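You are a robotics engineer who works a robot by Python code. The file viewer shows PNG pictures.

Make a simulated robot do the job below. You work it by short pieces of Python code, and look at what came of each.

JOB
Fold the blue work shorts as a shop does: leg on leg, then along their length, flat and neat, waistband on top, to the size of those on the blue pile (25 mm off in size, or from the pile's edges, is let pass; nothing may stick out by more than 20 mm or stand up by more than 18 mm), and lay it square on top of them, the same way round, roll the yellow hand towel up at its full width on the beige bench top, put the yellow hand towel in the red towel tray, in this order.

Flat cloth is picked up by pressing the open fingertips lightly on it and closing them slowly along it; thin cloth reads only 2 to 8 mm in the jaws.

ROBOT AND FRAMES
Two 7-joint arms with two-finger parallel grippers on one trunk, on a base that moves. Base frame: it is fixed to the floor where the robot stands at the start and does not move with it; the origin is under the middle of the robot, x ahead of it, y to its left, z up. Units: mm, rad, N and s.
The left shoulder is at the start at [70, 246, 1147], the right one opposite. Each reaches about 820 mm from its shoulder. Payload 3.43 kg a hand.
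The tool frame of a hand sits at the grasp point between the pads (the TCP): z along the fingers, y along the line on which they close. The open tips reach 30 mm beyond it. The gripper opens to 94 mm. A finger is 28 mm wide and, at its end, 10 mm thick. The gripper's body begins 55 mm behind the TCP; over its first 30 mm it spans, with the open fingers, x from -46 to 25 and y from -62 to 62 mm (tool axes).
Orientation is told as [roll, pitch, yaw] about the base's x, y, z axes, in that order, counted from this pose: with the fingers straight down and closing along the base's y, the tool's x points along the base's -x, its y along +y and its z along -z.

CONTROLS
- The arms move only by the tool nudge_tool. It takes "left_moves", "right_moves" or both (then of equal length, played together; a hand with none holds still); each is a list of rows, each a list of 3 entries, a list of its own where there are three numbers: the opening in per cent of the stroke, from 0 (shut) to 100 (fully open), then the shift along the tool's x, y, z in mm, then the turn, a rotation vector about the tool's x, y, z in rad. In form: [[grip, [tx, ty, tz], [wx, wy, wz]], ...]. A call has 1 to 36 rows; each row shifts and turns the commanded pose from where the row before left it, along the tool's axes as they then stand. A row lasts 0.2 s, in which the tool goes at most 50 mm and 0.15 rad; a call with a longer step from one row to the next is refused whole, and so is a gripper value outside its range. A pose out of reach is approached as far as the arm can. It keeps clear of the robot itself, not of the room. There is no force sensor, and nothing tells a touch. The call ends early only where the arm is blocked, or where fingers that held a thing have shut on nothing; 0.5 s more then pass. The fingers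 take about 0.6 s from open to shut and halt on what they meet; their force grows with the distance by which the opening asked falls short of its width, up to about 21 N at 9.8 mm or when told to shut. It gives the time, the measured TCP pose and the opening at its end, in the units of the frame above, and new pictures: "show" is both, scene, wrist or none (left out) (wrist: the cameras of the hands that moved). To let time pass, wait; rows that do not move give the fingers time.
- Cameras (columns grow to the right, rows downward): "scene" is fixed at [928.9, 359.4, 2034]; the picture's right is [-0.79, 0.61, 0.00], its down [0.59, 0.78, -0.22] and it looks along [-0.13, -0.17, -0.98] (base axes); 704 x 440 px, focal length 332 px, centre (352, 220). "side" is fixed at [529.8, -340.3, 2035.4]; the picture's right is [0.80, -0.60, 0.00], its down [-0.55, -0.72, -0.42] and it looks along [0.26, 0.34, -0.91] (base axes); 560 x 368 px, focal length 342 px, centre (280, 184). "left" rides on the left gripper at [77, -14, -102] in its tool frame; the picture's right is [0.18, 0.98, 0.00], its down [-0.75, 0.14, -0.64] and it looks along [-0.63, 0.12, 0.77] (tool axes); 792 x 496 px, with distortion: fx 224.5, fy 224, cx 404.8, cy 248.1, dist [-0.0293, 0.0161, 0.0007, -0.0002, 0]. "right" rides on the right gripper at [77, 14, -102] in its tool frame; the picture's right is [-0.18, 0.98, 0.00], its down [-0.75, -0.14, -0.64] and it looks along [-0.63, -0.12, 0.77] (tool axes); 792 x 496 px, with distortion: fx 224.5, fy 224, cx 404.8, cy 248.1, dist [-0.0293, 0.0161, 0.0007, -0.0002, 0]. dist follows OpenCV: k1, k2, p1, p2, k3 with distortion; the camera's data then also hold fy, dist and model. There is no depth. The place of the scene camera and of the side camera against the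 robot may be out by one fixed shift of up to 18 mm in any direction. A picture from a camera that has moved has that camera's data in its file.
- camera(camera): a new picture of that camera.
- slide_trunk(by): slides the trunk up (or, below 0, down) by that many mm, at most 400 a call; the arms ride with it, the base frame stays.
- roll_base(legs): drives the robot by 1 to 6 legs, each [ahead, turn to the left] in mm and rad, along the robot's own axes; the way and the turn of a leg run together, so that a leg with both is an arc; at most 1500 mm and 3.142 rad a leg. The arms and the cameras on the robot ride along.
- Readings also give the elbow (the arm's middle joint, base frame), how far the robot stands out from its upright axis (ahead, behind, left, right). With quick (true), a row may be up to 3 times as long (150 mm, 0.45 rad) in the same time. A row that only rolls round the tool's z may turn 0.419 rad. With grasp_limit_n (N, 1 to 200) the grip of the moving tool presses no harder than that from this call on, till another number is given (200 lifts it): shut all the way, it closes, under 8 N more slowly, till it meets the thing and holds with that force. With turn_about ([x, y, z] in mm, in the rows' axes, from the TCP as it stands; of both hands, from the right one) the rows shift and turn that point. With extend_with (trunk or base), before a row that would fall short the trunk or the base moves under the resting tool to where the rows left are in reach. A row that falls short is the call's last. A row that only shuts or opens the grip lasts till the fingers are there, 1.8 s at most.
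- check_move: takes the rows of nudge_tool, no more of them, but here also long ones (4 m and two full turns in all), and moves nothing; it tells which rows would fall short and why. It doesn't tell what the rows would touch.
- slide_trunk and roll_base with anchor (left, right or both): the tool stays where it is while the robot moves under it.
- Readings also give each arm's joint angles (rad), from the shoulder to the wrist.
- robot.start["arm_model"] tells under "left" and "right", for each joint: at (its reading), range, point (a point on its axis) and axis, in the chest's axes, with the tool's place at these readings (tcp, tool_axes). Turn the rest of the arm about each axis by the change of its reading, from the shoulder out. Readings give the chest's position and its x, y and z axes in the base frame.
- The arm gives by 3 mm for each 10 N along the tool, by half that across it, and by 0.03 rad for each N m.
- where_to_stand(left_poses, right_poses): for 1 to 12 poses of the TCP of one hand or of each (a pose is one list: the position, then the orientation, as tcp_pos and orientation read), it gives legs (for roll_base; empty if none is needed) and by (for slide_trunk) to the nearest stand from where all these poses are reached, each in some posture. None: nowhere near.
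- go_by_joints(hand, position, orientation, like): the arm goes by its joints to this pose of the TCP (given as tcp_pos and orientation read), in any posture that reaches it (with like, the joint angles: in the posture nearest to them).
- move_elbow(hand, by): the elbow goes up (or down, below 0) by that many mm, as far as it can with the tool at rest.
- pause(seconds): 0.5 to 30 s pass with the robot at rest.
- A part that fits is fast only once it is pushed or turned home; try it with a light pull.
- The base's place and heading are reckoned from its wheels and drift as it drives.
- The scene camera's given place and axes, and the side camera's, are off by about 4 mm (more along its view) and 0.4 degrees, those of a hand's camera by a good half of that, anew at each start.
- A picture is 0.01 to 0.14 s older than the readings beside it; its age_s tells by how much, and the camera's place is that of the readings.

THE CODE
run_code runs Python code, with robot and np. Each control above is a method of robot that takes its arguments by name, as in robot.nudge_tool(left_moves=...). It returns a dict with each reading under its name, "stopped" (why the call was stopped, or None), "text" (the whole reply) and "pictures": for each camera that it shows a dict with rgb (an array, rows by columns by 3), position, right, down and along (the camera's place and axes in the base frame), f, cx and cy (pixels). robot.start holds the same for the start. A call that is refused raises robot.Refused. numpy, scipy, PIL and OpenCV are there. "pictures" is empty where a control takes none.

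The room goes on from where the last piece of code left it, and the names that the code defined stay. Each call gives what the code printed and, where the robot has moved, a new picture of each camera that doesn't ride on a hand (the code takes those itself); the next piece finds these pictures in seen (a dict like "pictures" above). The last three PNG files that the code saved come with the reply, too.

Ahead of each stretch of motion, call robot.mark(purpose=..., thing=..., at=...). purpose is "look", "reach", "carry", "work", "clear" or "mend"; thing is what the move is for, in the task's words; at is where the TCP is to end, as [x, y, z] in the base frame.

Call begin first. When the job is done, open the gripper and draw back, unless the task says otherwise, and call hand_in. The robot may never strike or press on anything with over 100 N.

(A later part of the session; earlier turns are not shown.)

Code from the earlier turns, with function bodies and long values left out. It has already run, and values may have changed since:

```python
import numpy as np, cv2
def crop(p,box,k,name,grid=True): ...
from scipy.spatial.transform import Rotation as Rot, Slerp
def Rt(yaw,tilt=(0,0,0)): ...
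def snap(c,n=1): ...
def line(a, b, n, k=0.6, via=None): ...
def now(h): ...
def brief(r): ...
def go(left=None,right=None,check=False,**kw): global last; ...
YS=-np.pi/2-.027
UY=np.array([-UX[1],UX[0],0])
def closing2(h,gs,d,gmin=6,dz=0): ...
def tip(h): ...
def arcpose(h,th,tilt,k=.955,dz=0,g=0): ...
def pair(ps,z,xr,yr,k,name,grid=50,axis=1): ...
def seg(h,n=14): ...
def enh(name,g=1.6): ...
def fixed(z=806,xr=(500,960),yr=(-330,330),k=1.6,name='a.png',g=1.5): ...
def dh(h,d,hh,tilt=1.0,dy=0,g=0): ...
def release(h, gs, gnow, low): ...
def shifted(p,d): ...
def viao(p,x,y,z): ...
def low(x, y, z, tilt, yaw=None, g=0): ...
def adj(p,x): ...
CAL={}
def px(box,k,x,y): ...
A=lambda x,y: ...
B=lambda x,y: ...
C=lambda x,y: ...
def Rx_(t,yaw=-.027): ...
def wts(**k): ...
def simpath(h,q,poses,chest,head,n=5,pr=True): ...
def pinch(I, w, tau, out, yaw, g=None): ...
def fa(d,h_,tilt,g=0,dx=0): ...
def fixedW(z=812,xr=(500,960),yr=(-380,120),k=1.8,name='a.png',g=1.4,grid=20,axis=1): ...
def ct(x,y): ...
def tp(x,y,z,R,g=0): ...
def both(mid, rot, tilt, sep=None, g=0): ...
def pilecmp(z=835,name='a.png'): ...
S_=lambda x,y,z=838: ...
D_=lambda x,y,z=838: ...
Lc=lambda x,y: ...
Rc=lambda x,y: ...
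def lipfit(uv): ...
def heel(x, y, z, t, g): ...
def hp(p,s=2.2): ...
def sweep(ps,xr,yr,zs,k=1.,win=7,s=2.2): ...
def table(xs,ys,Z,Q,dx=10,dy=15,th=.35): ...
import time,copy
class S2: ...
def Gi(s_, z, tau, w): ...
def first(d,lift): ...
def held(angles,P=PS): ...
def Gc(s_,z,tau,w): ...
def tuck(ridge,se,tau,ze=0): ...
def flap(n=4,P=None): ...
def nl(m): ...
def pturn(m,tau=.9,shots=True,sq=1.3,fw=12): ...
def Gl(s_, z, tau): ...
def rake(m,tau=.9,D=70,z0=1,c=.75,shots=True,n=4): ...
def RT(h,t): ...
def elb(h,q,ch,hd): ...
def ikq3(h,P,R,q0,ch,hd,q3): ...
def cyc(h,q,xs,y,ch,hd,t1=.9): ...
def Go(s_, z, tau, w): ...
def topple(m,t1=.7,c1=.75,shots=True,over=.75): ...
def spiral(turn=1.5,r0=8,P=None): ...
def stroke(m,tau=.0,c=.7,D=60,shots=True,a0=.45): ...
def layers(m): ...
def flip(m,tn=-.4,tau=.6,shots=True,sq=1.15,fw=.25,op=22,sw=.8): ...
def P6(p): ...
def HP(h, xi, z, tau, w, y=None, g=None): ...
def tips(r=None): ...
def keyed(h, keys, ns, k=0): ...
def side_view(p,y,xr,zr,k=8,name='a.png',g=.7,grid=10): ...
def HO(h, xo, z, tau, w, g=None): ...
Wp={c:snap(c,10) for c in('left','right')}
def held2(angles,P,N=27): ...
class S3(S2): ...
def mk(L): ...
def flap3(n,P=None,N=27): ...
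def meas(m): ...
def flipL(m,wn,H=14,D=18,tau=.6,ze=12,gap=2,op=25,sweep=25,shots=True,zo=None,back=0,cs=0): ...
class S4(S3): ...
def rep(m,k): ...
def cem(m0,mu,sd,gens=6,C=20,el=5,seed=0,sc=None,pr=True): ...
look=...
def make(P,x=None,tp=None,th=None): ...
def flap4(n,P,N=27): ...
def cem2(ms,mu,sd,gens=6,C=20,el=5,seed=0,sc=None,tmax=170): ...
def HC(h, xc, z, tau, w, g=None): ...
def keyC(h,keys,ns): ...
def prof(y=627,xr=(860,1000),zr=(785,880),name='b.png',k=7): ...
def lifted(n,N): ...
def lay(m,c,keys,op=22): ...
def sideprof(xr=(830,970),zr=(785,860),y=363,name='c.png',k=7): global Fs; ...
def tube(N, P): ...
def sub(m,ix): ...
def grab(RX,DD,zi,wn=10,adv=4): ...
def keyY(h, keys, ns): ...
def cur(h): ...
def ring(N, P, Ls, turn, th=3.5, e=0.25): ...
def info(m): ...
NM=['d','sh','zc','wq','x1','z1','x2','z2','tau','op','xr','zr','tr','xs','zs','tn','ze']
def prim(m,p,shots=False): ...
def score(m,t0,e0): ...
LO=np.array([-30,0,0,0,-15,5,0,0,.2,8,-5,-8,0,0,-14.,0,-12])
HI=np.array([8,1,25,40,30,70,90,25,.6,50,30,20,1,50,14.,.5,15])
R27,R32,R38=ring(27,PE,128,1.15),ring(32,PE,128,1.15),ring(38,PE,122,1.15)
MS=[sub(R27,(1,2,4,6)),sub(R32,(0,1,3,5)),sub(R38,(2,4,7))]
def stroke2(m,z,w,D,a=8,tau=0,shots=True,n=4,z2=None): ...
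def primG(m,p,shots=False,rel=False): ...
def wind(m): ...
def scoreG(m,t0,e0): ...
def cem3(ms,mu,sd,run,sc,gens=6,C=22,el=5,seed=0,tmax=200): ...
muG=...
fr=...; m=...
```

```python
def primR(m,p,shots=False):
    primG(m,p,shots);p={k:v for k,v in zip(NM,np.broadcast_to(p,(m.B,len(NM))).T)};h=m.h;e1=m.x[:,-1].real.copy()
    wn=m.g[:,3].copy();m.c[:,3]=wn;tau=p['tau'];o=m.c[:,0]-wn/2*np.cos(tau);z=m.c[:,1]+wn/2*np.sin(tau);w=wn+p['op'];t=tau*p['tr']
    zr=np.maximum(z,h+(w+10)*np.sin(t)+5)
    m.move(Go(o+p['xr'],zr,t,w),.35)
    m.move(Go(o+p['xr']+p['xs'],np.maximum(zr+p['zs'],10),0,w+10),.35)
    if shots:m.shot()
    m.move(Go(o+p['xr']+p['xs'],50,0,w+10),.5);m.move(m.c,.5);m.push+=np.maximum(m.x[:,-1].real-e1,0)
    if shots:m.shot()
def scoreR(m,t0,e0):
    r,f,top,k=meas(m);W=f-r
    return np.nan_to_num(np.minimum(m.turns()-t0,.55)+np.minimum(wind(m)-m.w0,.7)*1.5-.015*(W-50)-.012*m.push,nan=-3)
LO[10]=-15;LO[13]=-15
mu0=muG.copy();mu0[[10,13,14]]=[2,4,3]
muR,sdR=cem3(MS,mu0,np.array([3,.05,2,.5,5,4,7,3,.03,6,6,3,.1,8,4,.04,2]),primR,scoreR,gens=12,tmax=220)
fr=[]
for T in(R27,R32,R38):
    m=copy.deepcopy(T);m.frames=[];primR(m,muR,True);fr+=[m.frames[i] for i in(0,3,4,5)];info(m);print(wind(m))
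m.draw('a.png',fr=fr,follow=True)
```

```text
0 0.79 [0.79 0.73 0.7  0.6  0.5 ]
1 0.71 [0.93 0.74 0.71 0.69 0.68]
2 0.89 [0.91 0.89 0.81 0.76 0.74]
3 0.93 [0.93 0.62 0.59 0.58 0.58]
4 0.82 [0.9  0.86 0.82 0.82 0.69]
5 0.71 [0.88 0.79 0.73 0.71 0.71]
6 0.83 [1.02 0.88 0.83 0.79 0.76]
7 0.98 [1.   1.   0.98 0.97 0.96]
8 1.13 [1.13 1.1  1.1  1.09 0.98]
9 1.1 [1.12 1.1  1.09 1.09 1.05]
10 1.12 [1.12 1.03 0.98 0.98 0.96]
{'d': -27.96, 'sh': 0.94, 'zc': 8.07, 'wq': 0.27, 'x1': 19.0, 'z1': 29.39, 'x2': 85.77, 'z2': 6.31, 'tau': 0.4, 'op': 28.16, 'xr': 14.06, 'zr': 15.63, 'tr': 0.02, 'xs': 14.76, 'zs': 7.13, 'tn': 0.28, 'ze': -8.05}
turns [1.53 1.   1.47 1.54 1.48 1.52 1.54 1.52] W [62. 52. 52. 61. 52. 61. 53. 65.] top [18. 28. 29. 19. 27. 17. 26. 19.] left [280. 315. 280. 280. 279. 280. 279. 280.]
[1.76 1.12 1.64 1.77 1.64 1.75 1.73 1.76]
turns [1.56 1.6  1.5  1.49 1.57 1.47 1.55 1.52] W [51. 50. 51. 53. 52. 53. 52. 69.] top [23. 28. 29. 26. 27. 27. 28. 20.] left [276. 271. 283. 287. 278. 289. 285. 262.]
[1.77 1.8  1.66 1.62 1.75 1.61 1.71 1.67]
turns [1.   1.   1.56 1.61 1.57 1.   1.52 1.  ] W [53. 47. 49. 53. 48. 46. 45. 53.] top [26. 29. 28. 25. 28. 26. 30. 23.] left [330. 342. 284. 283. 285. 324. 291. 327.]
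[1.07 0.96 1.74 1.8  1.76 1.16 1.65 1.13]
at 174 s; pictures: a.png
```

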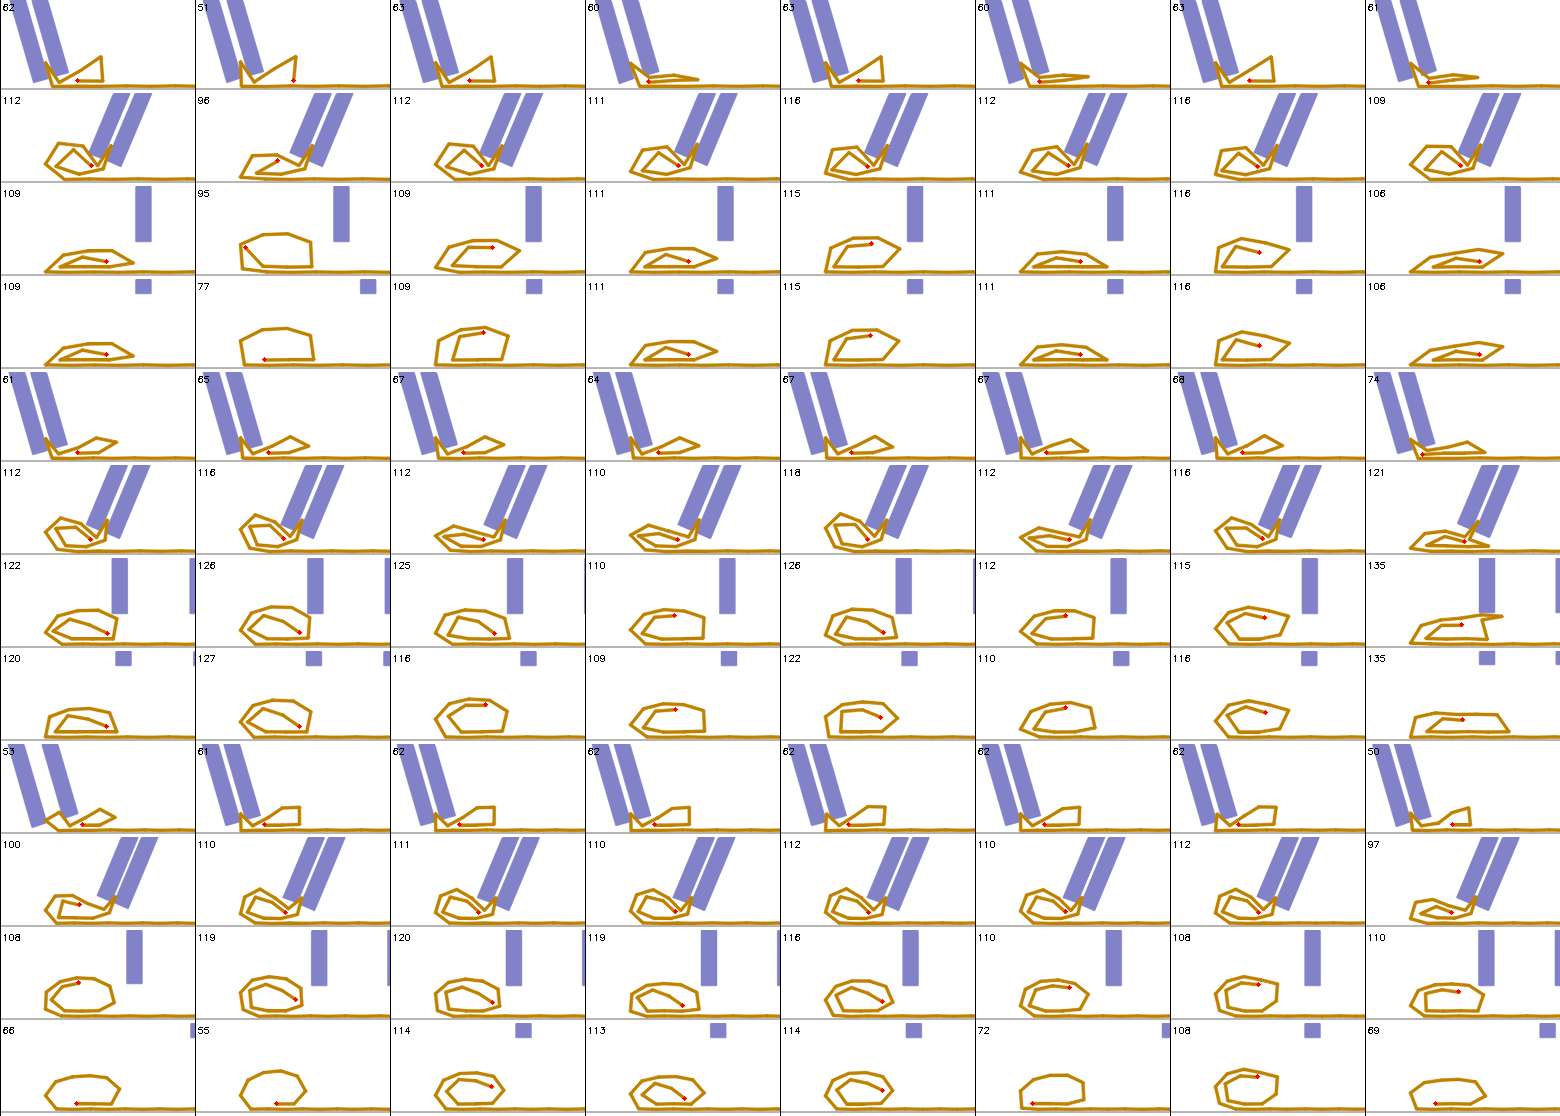

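```python
def grab2(RX,d,z0,z1,top,wn=8,adv=1.5,t0=-.24,t1=-.22):
    P={};C={}
    for h in RX:
        xo=RX[h]+6;w0=(d+6)/np.cos(t0);xi=xo-w0*np.cos(t0)
        a=now(h);b=HP(h,xi,top+6,t0*.8,w0+4)
        n=max(2,int(np.ceil(np.linalg.norm(b[0]-a[0])/26)),int(np.ceil(np.linalg.norm(Rot.from_matrix(a[1].T@b[1]).as_rotvec())/.13)))
        P[h]=line(a,b,n,k=.2)+[HP(h,xi,(top+6+z0)/2-1,t0,w0),HP(h,xi,z0,t0,w0)]
        n=int(np.ceil((w0-wn)/7))
        for u in np.arange(1,n+1)/n:
            w=w0+(wn-w0)*u;t=t0+(t1-t0)*u;P[h].append(HP(h,xo-adv*u-w*np.cos(t),z0+(z1-z0)*u,t,w))
        C[h]=xo-adv-wn/2;zc=z1+wn/2*np.sin(t1)
        P[h]+=[HC(h,C[h],zc,t1,0,g=0),HC(h,C[h],zc,t1+.02,0,g=0)]
    n=max(len(P[h]) for h in P)
    for h in P: P[h]=[now(h)]*(n-len(P[h]))+P[h]
    return P,C
P,CX=grab2({'left':944,'right':950},24,815,808.8,830)
r=go(P['left'],P['right'],check=True)
if 'every row' in r['text']:
    robot.mark(purpose="work",thing="yellow hand towel",at=[951,571,837])
    r=go(P['left'],P['right']);tips();look(box=(300,70,500,280),k=4);prof(y=617,xr=(860,1000),zr=(785,860))
```

```text
left_moves 11 max step 20.4 0.048
right_moves 11 max step 25.4 0.061
every row is in reach
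t 177.3 stopped None base [507.0, 232.7, 0.37]
  left [949.2, 570.1, 838.4] [-0.197, -0.002, -1.599] w 4.8 q [1.686, 0.12, 0.52, 1.138, -0.475, -1.11, -1.084] meas-cmd [-1.26 -0.86  1.07]
  right [955.5, 406.1, 839.9] [-0.202, -0.002, -1.599] w 7.4 q [1.028, 0.192, 1.703, 1.176, 0.744, 1.719, -0.737] meas-cmd [-0.96 -0.16  2.57]
   left near tip [941.  570.3 809.5] far tip [945.7 570.1 808.5] w 4.8 elbow [746.0, 609.0, 1254.0]
   right near tip [945.9 406.3 811.3] far tip [953.1 406.1 809.8] w 7.4 elbow [903.0, 91.0, 1100.0]
at 177 s; pictures: scene, side, a.png, b.png
```

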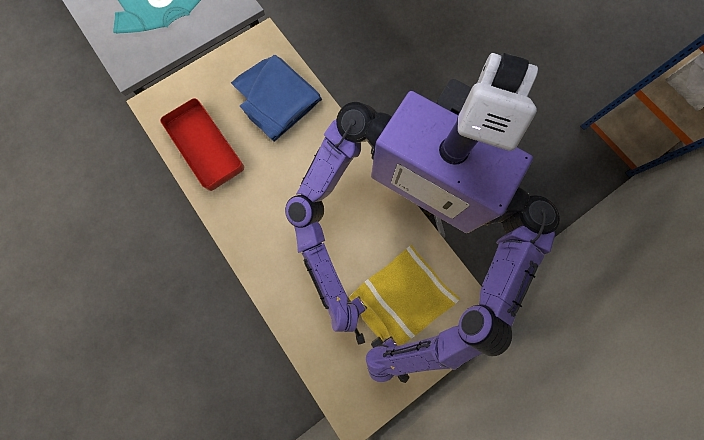

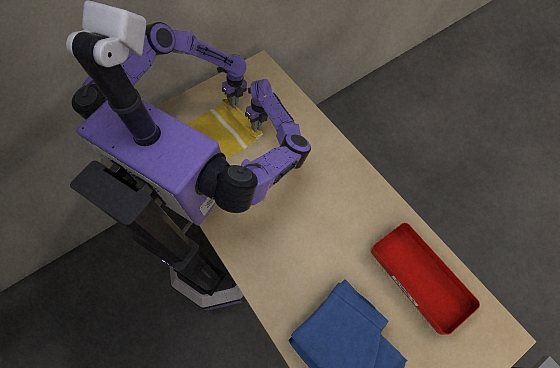

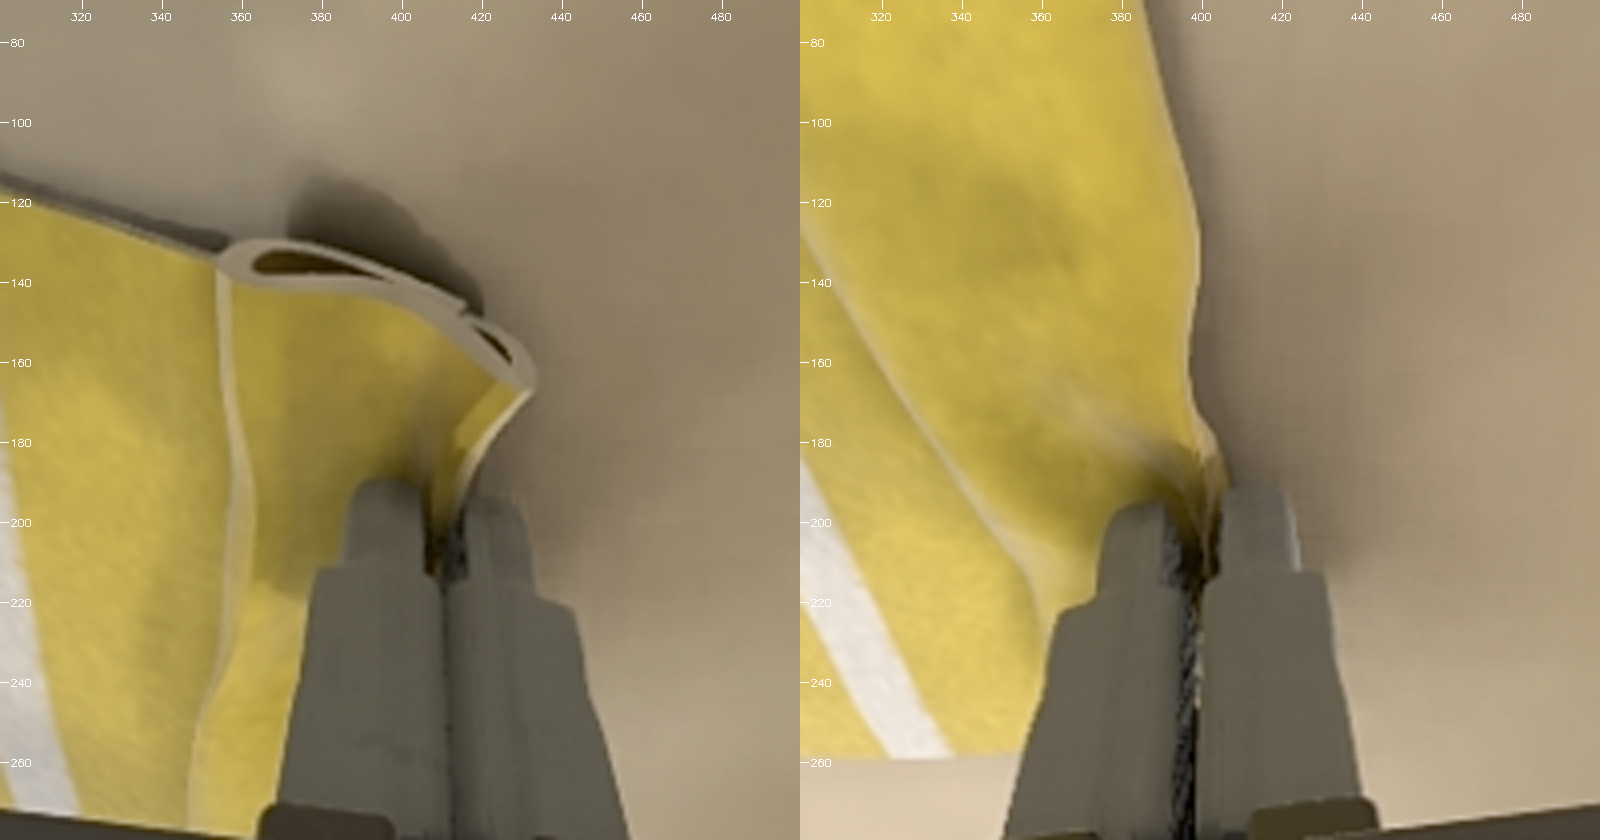

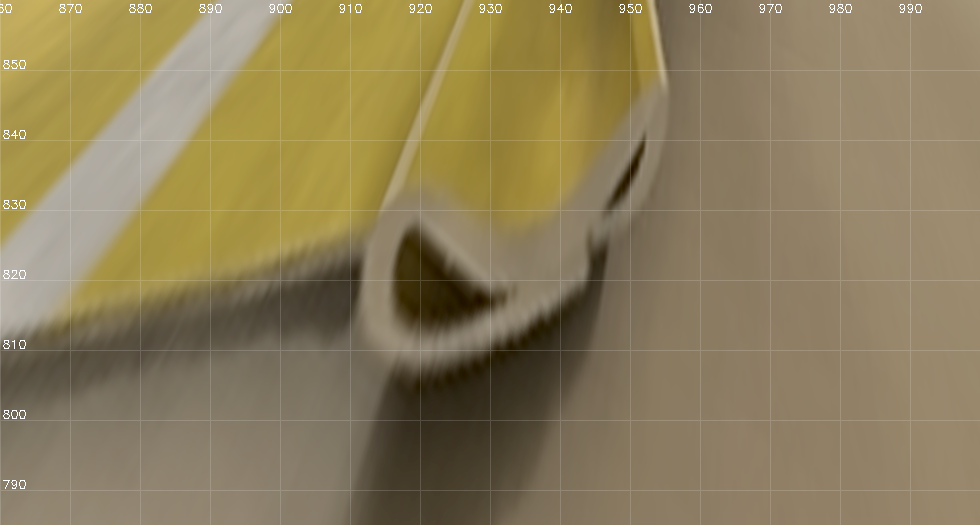

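```python
def arc(h,B,D,H,ze,dy=0,tau=.38):
    x,y,z,t,g=cur(h);c=x+B
    K=[(x,y,z,t,0),(x+B*.55,y,z+5,t*.7,0),(c,y,z+14,-.04,0),(c-.10*D,y+dy*.2,800+H*.78,.06,0),(c-.30*D,y+dy*.4,800+H*.97,.16,0),(c-.56*D,y+dy*.6,800+H,.27,0),
       (c-.79*D,y+dy*.8,800+H*.62+(ze-800)*.38,tau-.04,0),(c-.94*D,y+dy,800+H*.25+(ze-800)*.75,tau,0),(c-D,y+dy,ze,tau,0)]
    return [tp(k[0],k[1],k[2],Rt(YS,-k[3]*UY),0) for k in K[1:]]
P={'left':arc('left',34,88,44,817),'right':arc('right',34,84,44,818)}
r=go(P['left'],P['right'],check=True)
if 'every row' in r['text']:
    robot.mark(purpose="work",thing="yellow hand towel",at=[878,570,845])
    r=go(P['left'],P['right']);tips();look(box=(300,50,500,260),k=4);prof(y=615,xr=(840,980),zr=(785,860))
    pair([Wp['left'],Wp['right']],812,(800,980),(330,650),2.5,'c.png',grid=20)
```

```text
left_moves 8 max step 26.1 0.11
right_moves 8 max step 25.1 0.11
every row is in reach
t 179.6 stopped None base [507.0, 232.7, 0.37]
  left [878.5, 571.4, 845.7] [0.377, 0.002, -1.601] w 4.8 q [2.042, -0.297, -0.068, 1.929, -0.824, 0.428, -1.077] meas-cmd [-0.88 -0.03  0.84]
  right [888.5, 406.9, 847.7] [0.389, 0.002, -1.597] w 4.8 q [1.094, 0.178, 1.384, 1.641, 0.136, 1.829, -0.141] meas-cmd [-0.88  0.18  1.84]
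   left near tip [887.3 571.2 816.9] far tip [891.8 571.1 818.7] w 4.8 elbow [755.0, 502.0, 1346.0]
   right near tip [897.7 406.7 819. ] far tip [902.1 406.6 820.9] w 4.8 elbow [906.0, 97.0, 1109.0]
at 180 s; pictures: scene, side, a.png, b.png, c.png
```

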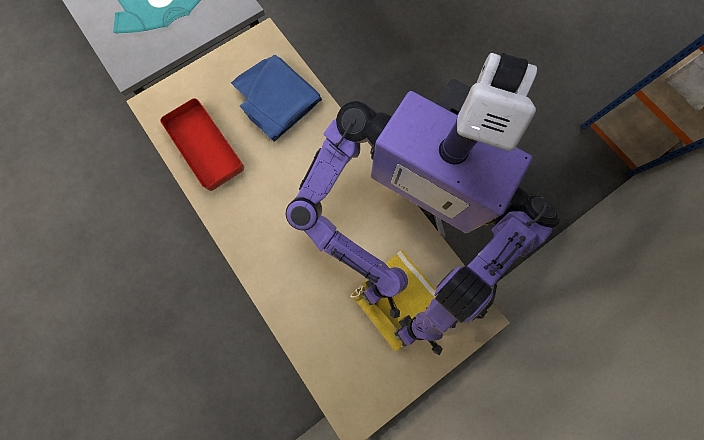

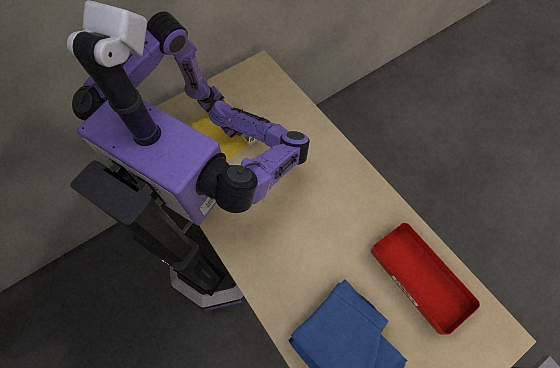

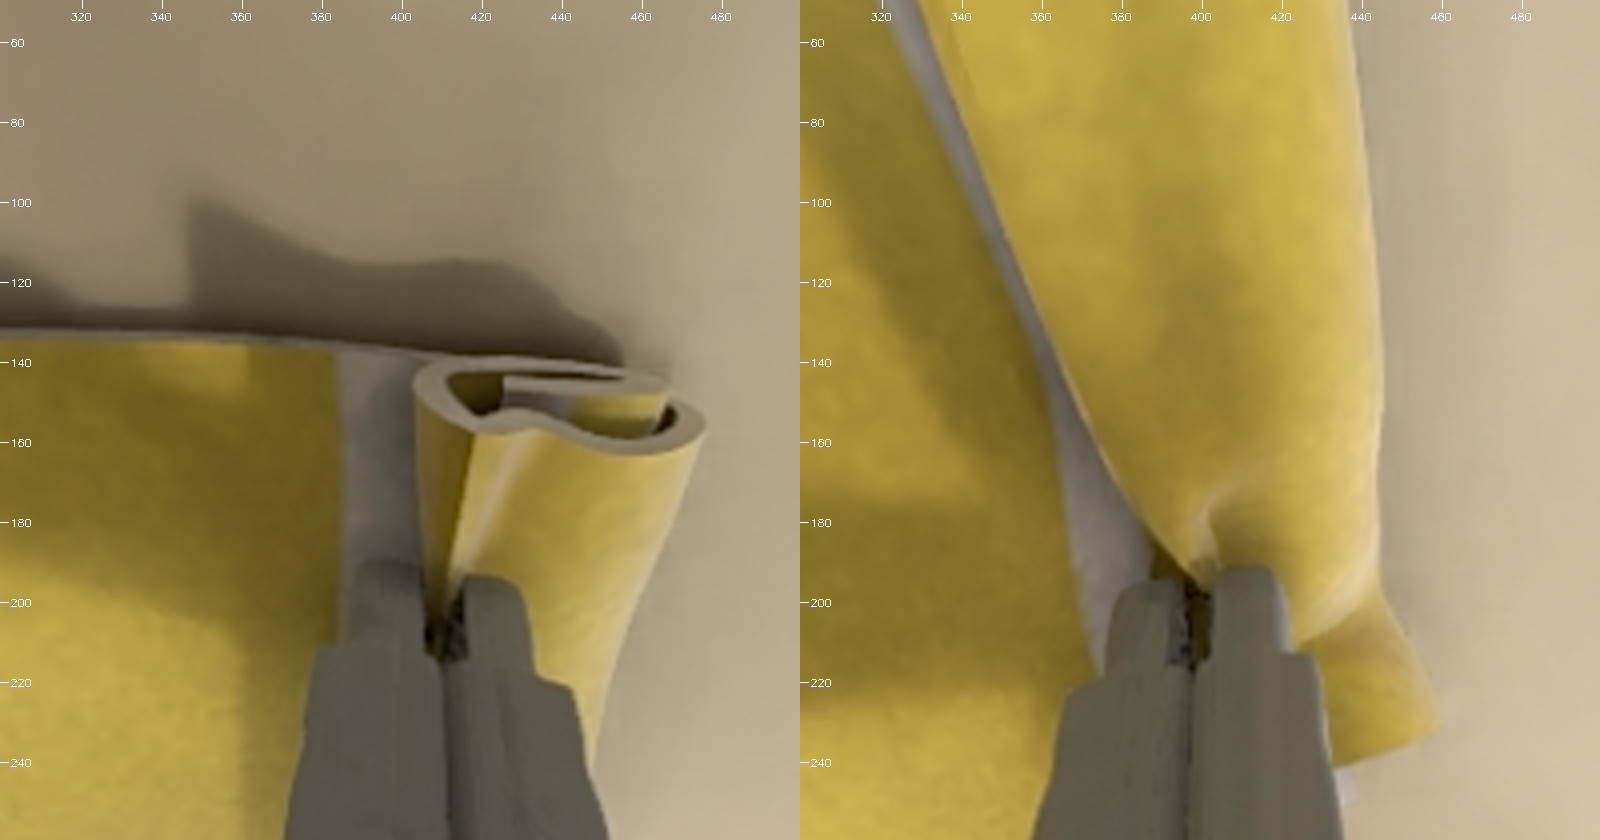

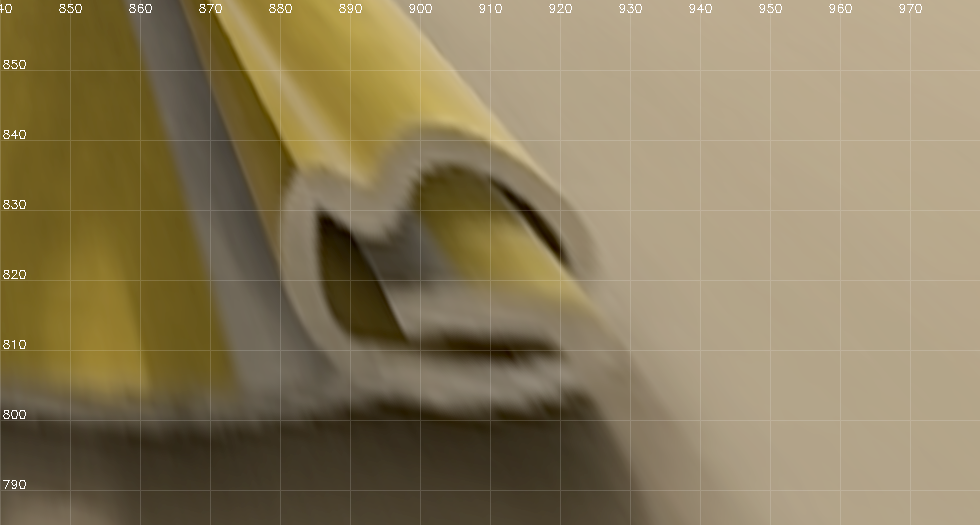

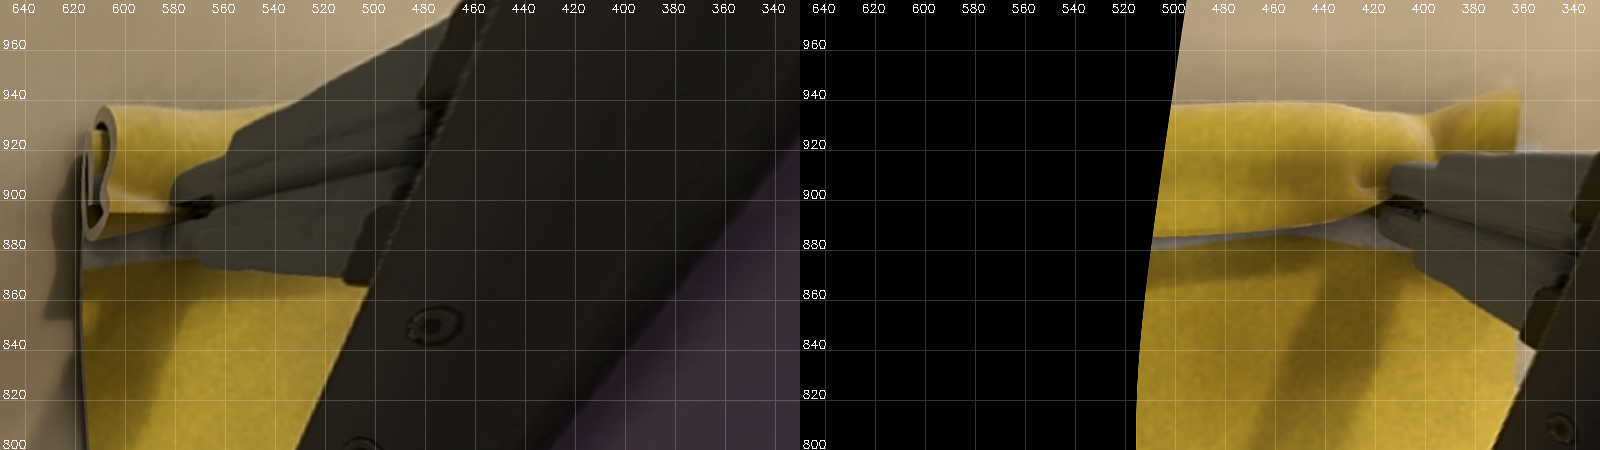

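```python
F=adj(snap('scene',14),CAL['scene']);Fs=adj(snap('side',14),CAL['side'])
crop(F,(340,275,385,320),18,'a.png');crop(Fs,(225,115,270,160),18,'b.png');crop(Wp['right'],(370,160,470,260),8,'c.png')
```

```text
at 180 s; pictures: a.png, b.png, c.png
```

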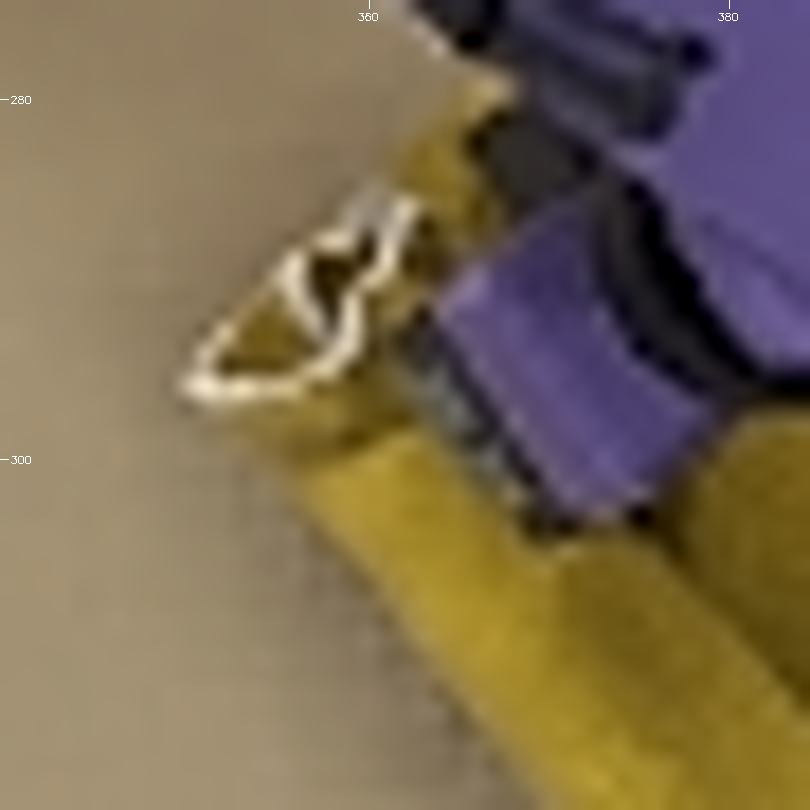

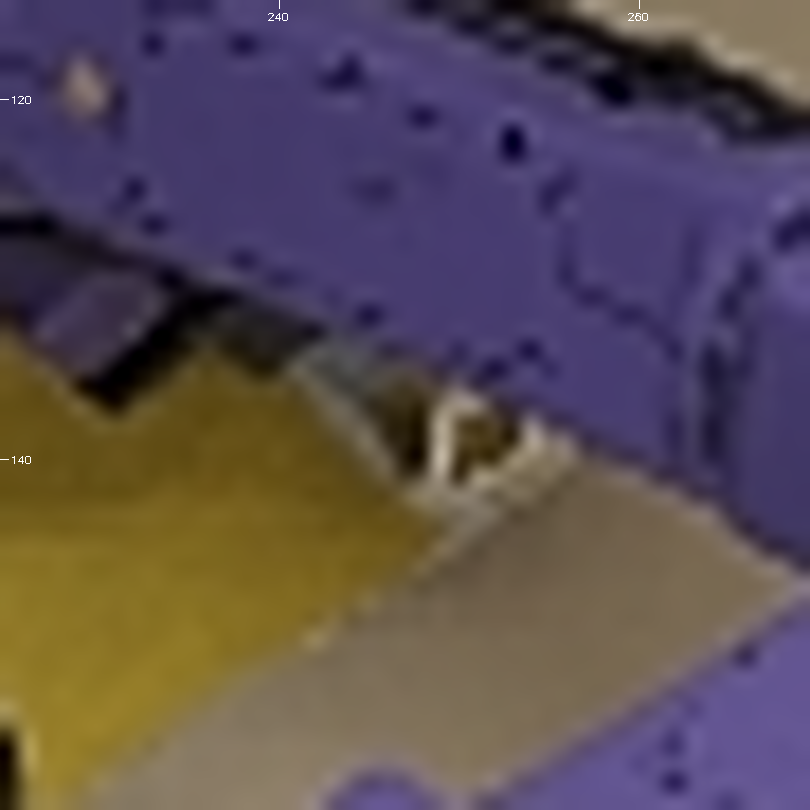

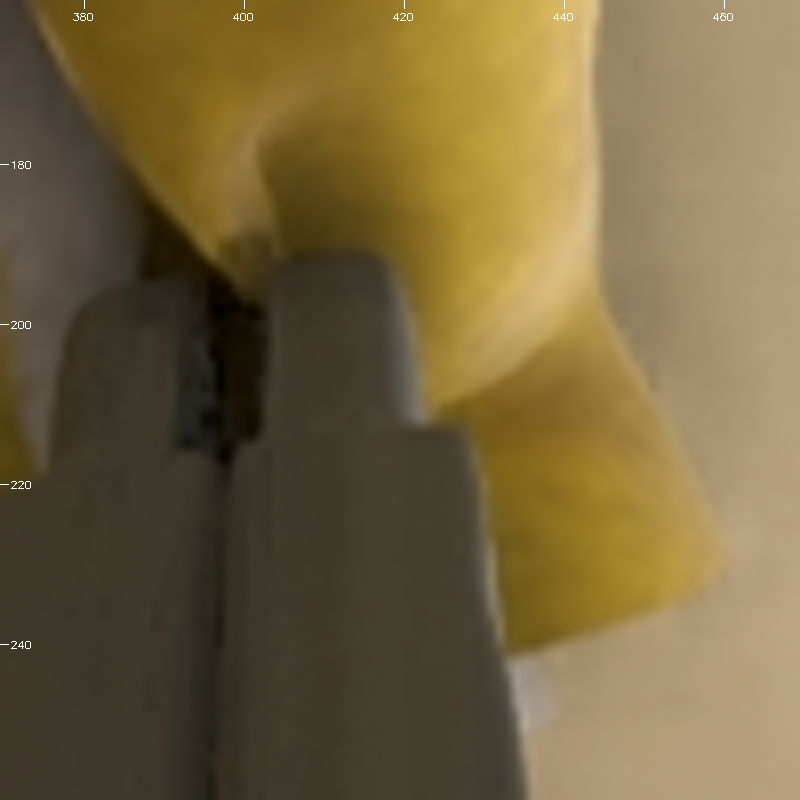

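```python
def keysO(h,K,y):
    # keys (x, z of the far finger's pad tip, tau, opening); y: one value or one for each key
    ys=np.broadcast_to(y,len(K));return [HP(h,x-w*np.cos(t),z-w*np.sin(t),t,w,y=yy) for (x,z,t,w),yy in zip(K,ys)]
PR=keysO('right',[(899,821,.28,12),(894,821.5,.16,21),(888,822.5,.05,29),(883,826,0,34),(886,838,-.04,36),(903,848,-.1,37),(925,850,-.16,37)],[406.7]*5+[403,399])
r=go(None,PR,check=True)
if 'every row' in r['text']:
    robot.mark(purpose="work",thing="yellow hand towel",at=[912,399,882])
    r=go(None,PR);last=r;print(r['right_elbow']);look(box=(280,30,520,280),k=3.4)
    pair([Wp['left'],Wp['right']],815,(820,1000),(330,650),2.5,'b.png',grid=20);sideprof(xr=(850,990),y=356)
```

```text
right_moves 7 max step 24.4 0.12
every row is in reach
t 181.5 stopped None base [507.0, 232.7, 0.37]
  left [878.5, 571.4, 845.9] [0.377, 0.002, -1.601] w 4.8 q [2.042, -0.297, -0.068, 1.93, -0.824, 0.426, -1.077] meas-cmd [-0.88 -0.03  1.04]
  right [911.3, 397.8, 883.0] [-0.161, 0.005, -1.595] w 37.0 q [1.068, 0.297, 1.674, 1.503, 0.7, 1.785, -0.548] meas-cmd [-0.21 -0.58  0.44]
[915.0, 64.0, 1112.0]
at 181 s; pictures: scene, side, a.png, b.png, c.png
```

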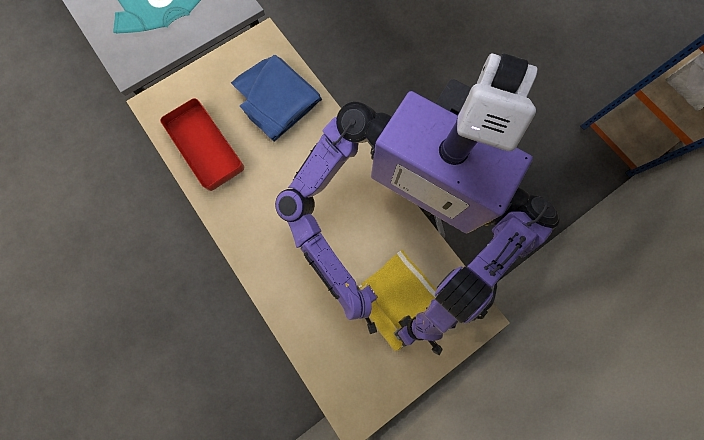

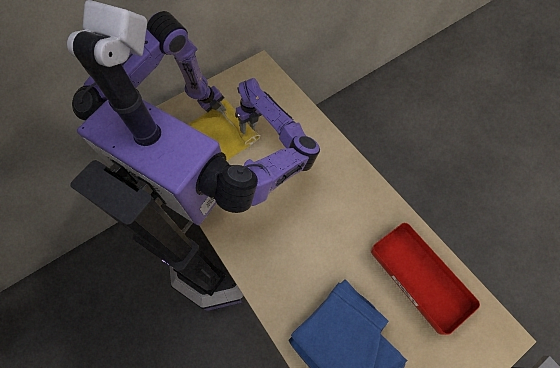

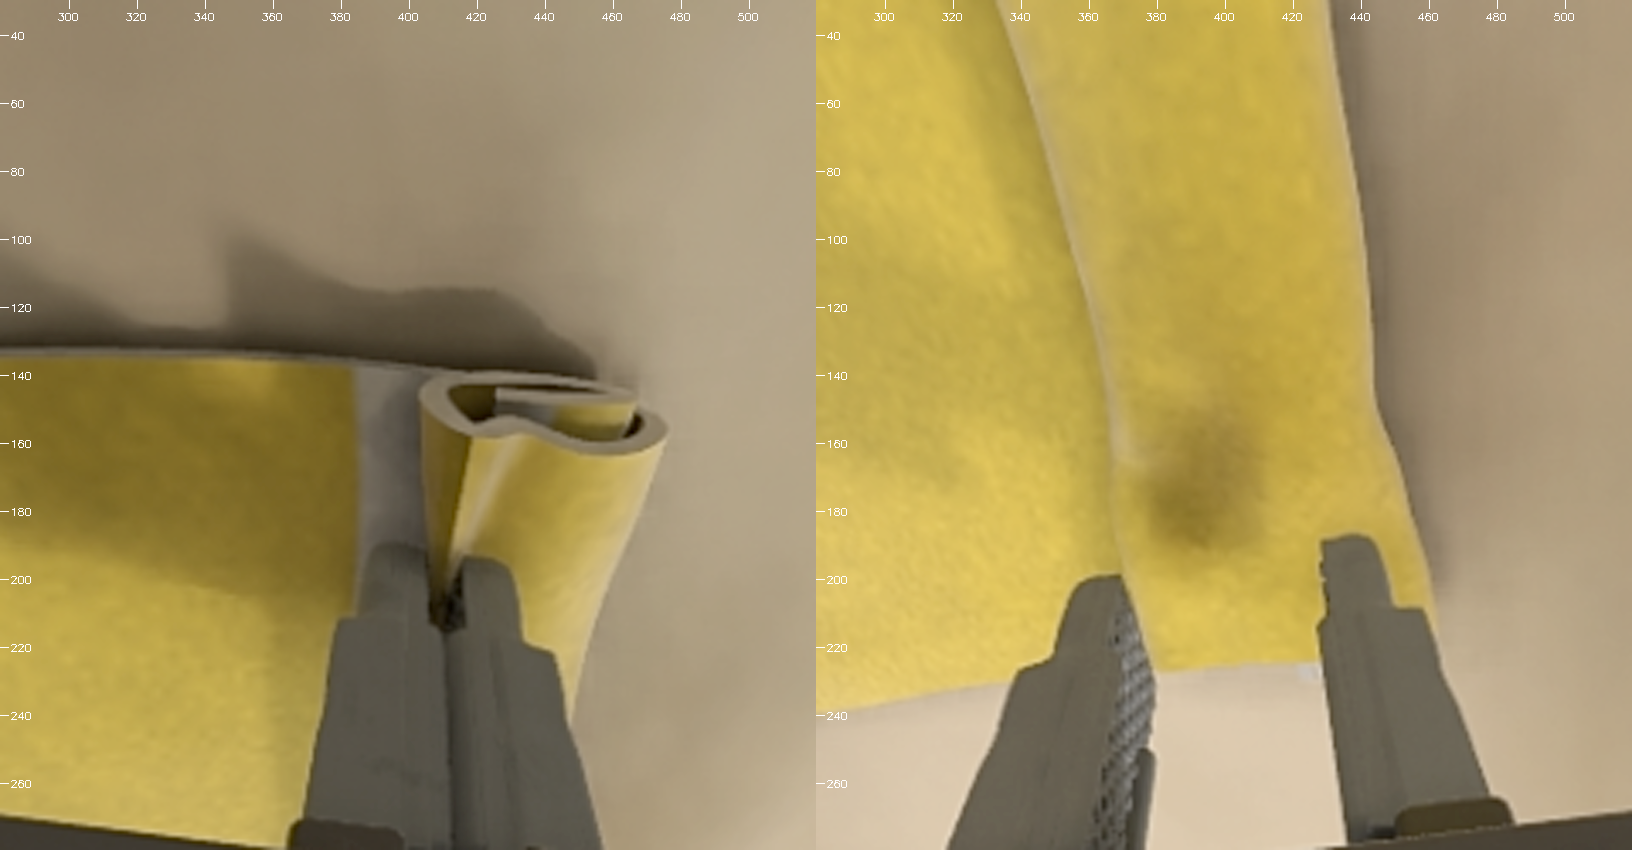

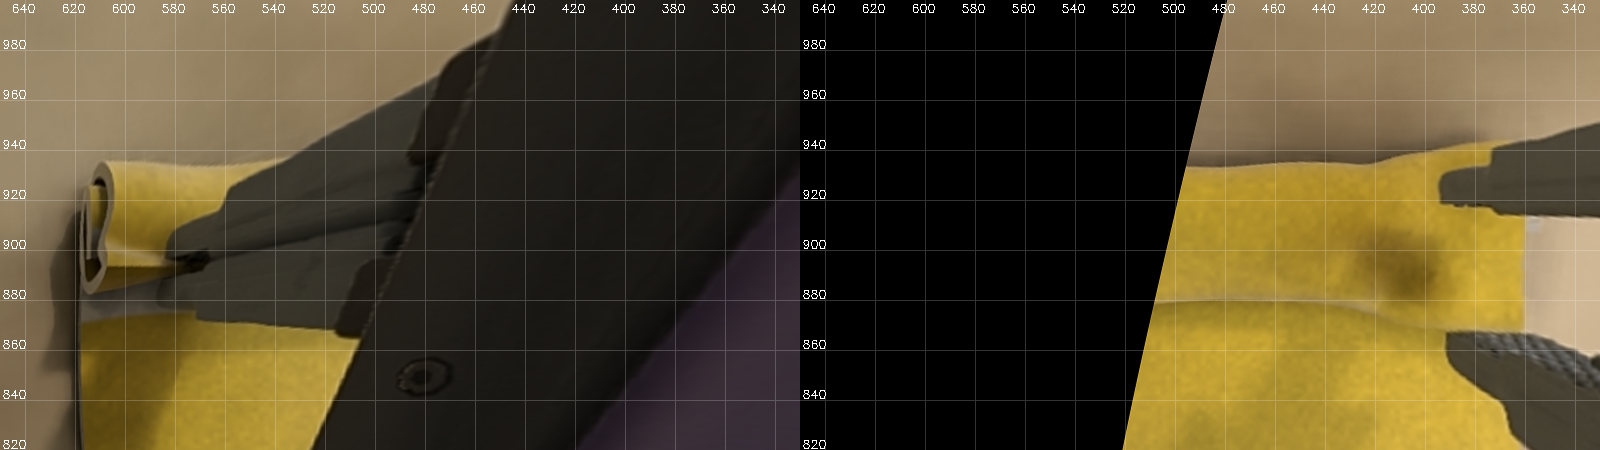

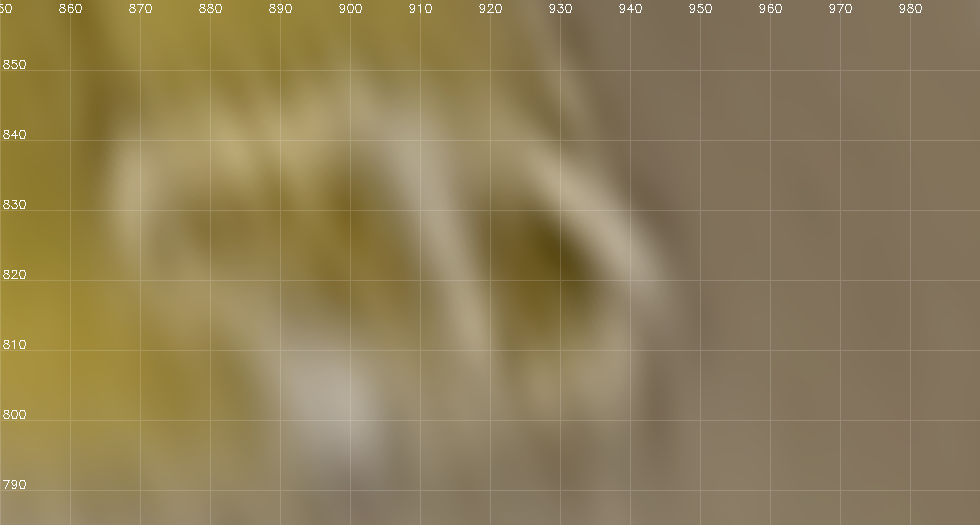

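```python
Fs=adj(snap('side',30),CAL['side']);crop(Fs,(228,115,272,155),22,'a.png')
side_view(Fs,356,(850,970),(785,860),k=9,name='b.png',g=.9)
W2={c:snap(c,16) for c in('right',)};crop(W2['right'],(340,120,480,250),7,'c.png')
```

```text
at 181 s; pictures: a.png, b.png, c.png
```

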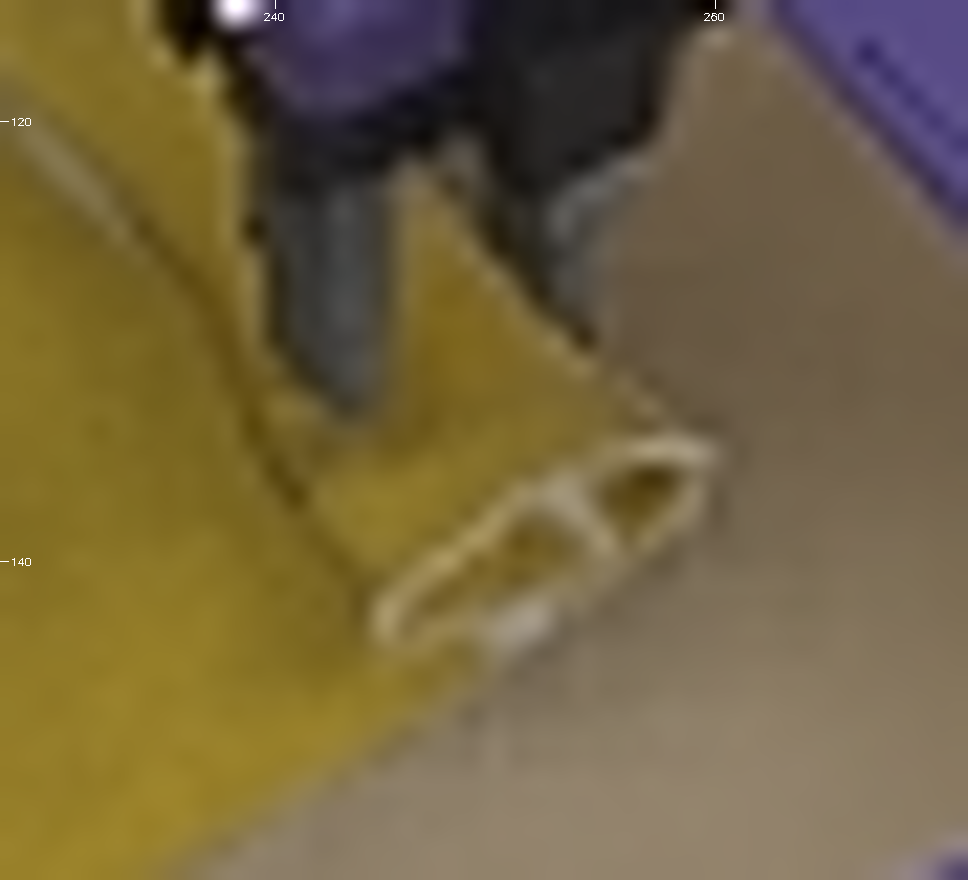

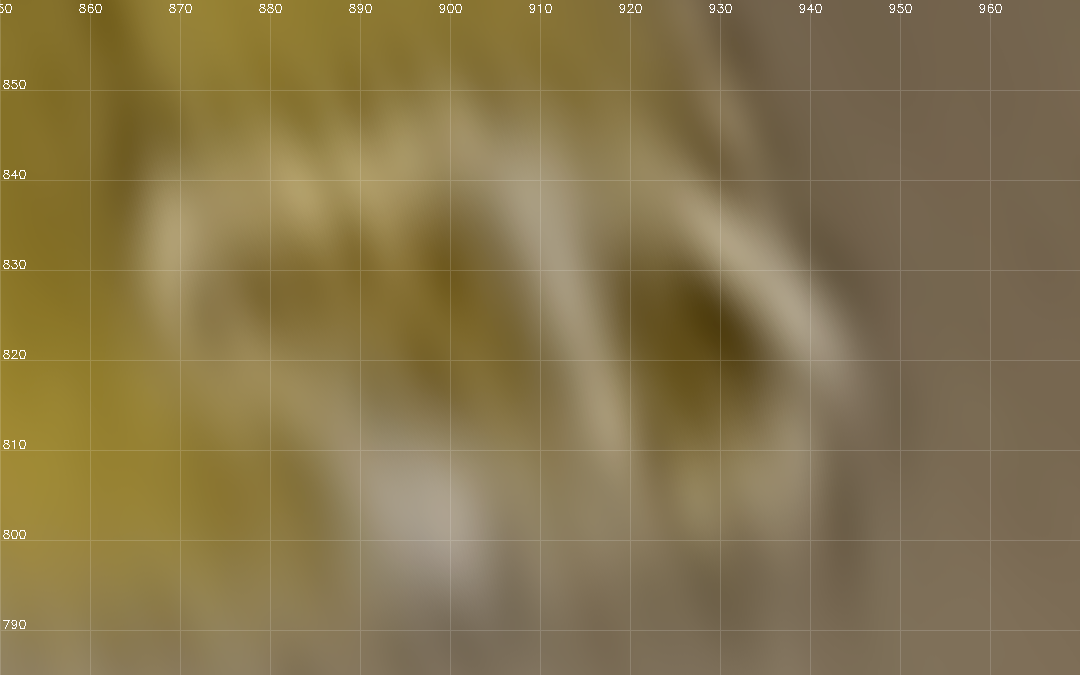

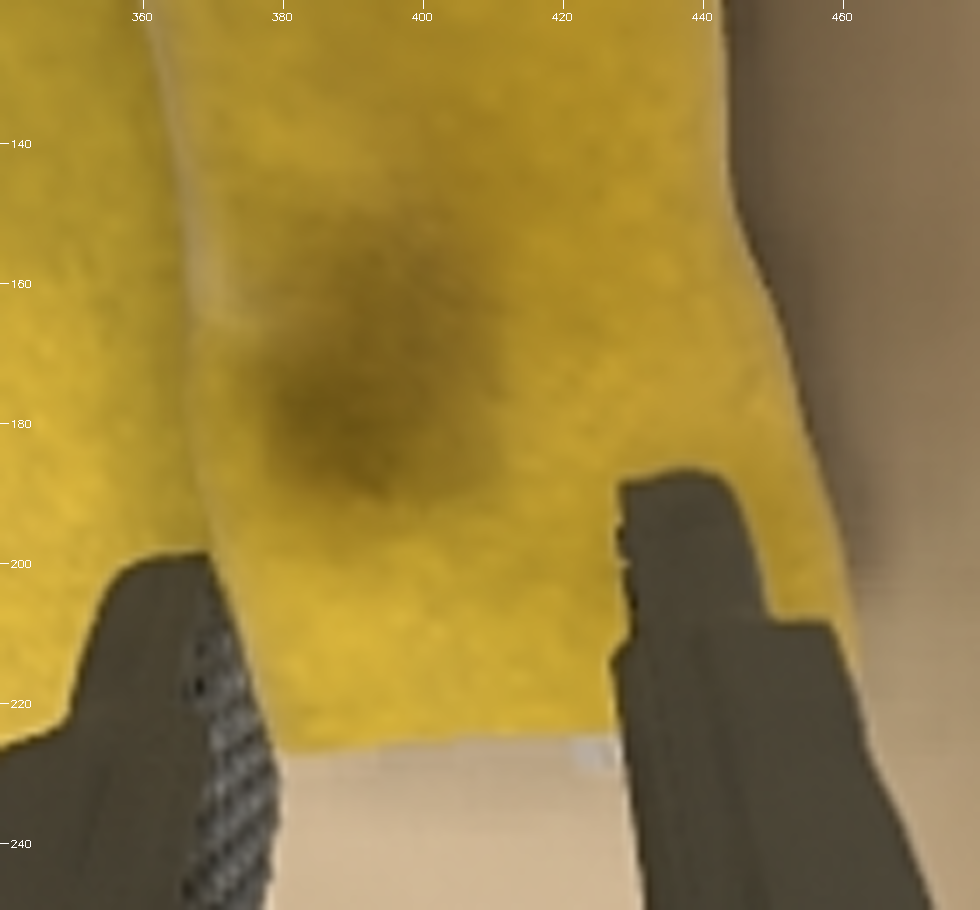

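```python
def shape(N,P,S_,A_,T=.6):
    m=S4(P,N=N);ds=m.ds;S=(np.arange(N-1)+.5)*ds;a=np.interp(S,S_,A_);x=np.r_[0,np.cumsum(np.exp(1j*a))*ds];x=x-x[-1]+425
    x=x.real+1j*np.where(np.arange(N)*ds<S_[-3],np.maximum(x.imag,4),np.maximum(x.imag,0))
    m.x=x[None]+1j*m.h[:,None]/2;m.move(m.g,T);m.shot();return m
PH=mk([(3.5,18,.3,.5,0,.5,.8,1.2),(3.5,20,.5,.5,0,.5,.7,1.0),(3.5,21,.6,.3,0,.5,.9,1.0),(3.5,17,.4,.6,0,.6,.6,1.0),(3.5,20,.35,.2,0,.5,.7,1.0),(3.5,19,.5,.4,.5,.6,.7,.9),(3.5,22,.7,.3,0,.5,.6,1.0),(3.5,18,.2,.3,0,.4,.9,1.2)])
SL=shape(40,PH,[0,18,26,58,70,84,130,146,160],[-8.2,-8.2,-6.3,-6.2,-4.9,-3.2,-3.0,-1.5,0]);info(SL)
SM=shape(40,PH,[0,20,36,62,76,92,126,142,158],[-9.7,-9.3,-6.4,-6.2,-4.7,-3.3,-2.9,-1.5,0]);info(SM)
fr=SL.frames+SM.frames
for T,d,zc,ze,H,D in((SL,-28,-1,0,42,88),(SL,-46,3,-6,54,105)):
    p=muG.copy();p[[0,2,16,5,6]]=[d,zc,ze,H-6,D];m=copy.deepcopy(T);m.frames=[];primR(m,np.r_[p[:9],muR[9:11],p[11],muR[12:15],p[15:]],True);fr+=[m.frames[i] for i in(0,2,3,5)];info(m)
m.draw('a.png',fr=fr,follow=True,H=68)
```

```text
turns [1.13 1.18 1.2  1.14 1.12 1.19 1.24 1.12] W [67. 69. 70. 68. 67. 71. 70. 67.] top [22. 27. 27. 21. 24. 26. 29. 23.] left [285. 284. 283. 285. 286. 284. 281. 286.]
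turns [1.47 1.47 1.49 1.5  1.39 1.5  1.48 1.13] W [55. 57. 58. 59. 54. 61. 59. 56.] top [30. 30. 27. 25. 34. 24. 26. 30.] left [283. 282. 281. 283. 289. 282. 281. 302.]
turns [1.52 1.55 1.53 1.5  1.56 1.45 1.52 1.54] W [73. 67. 67. 69. 68. 75. 66. 72.] top [23. 25. 25. 21. 26. 21. 22. 24.] left [229. 236. 228. 234. 227. 249. 234. 226.]
turns [1.56 1.55 1.54 1.56 1.56 1.55 1.5  1.56] W [68. 66. 67. 68. 66. 69. 69. 66.] top [25. 26. 25. 23. 26. 25. 29. 25.] left [226. 221. 224. 219. 224. 218. 247. 224.]
at 181 s; pictures: a.png
```

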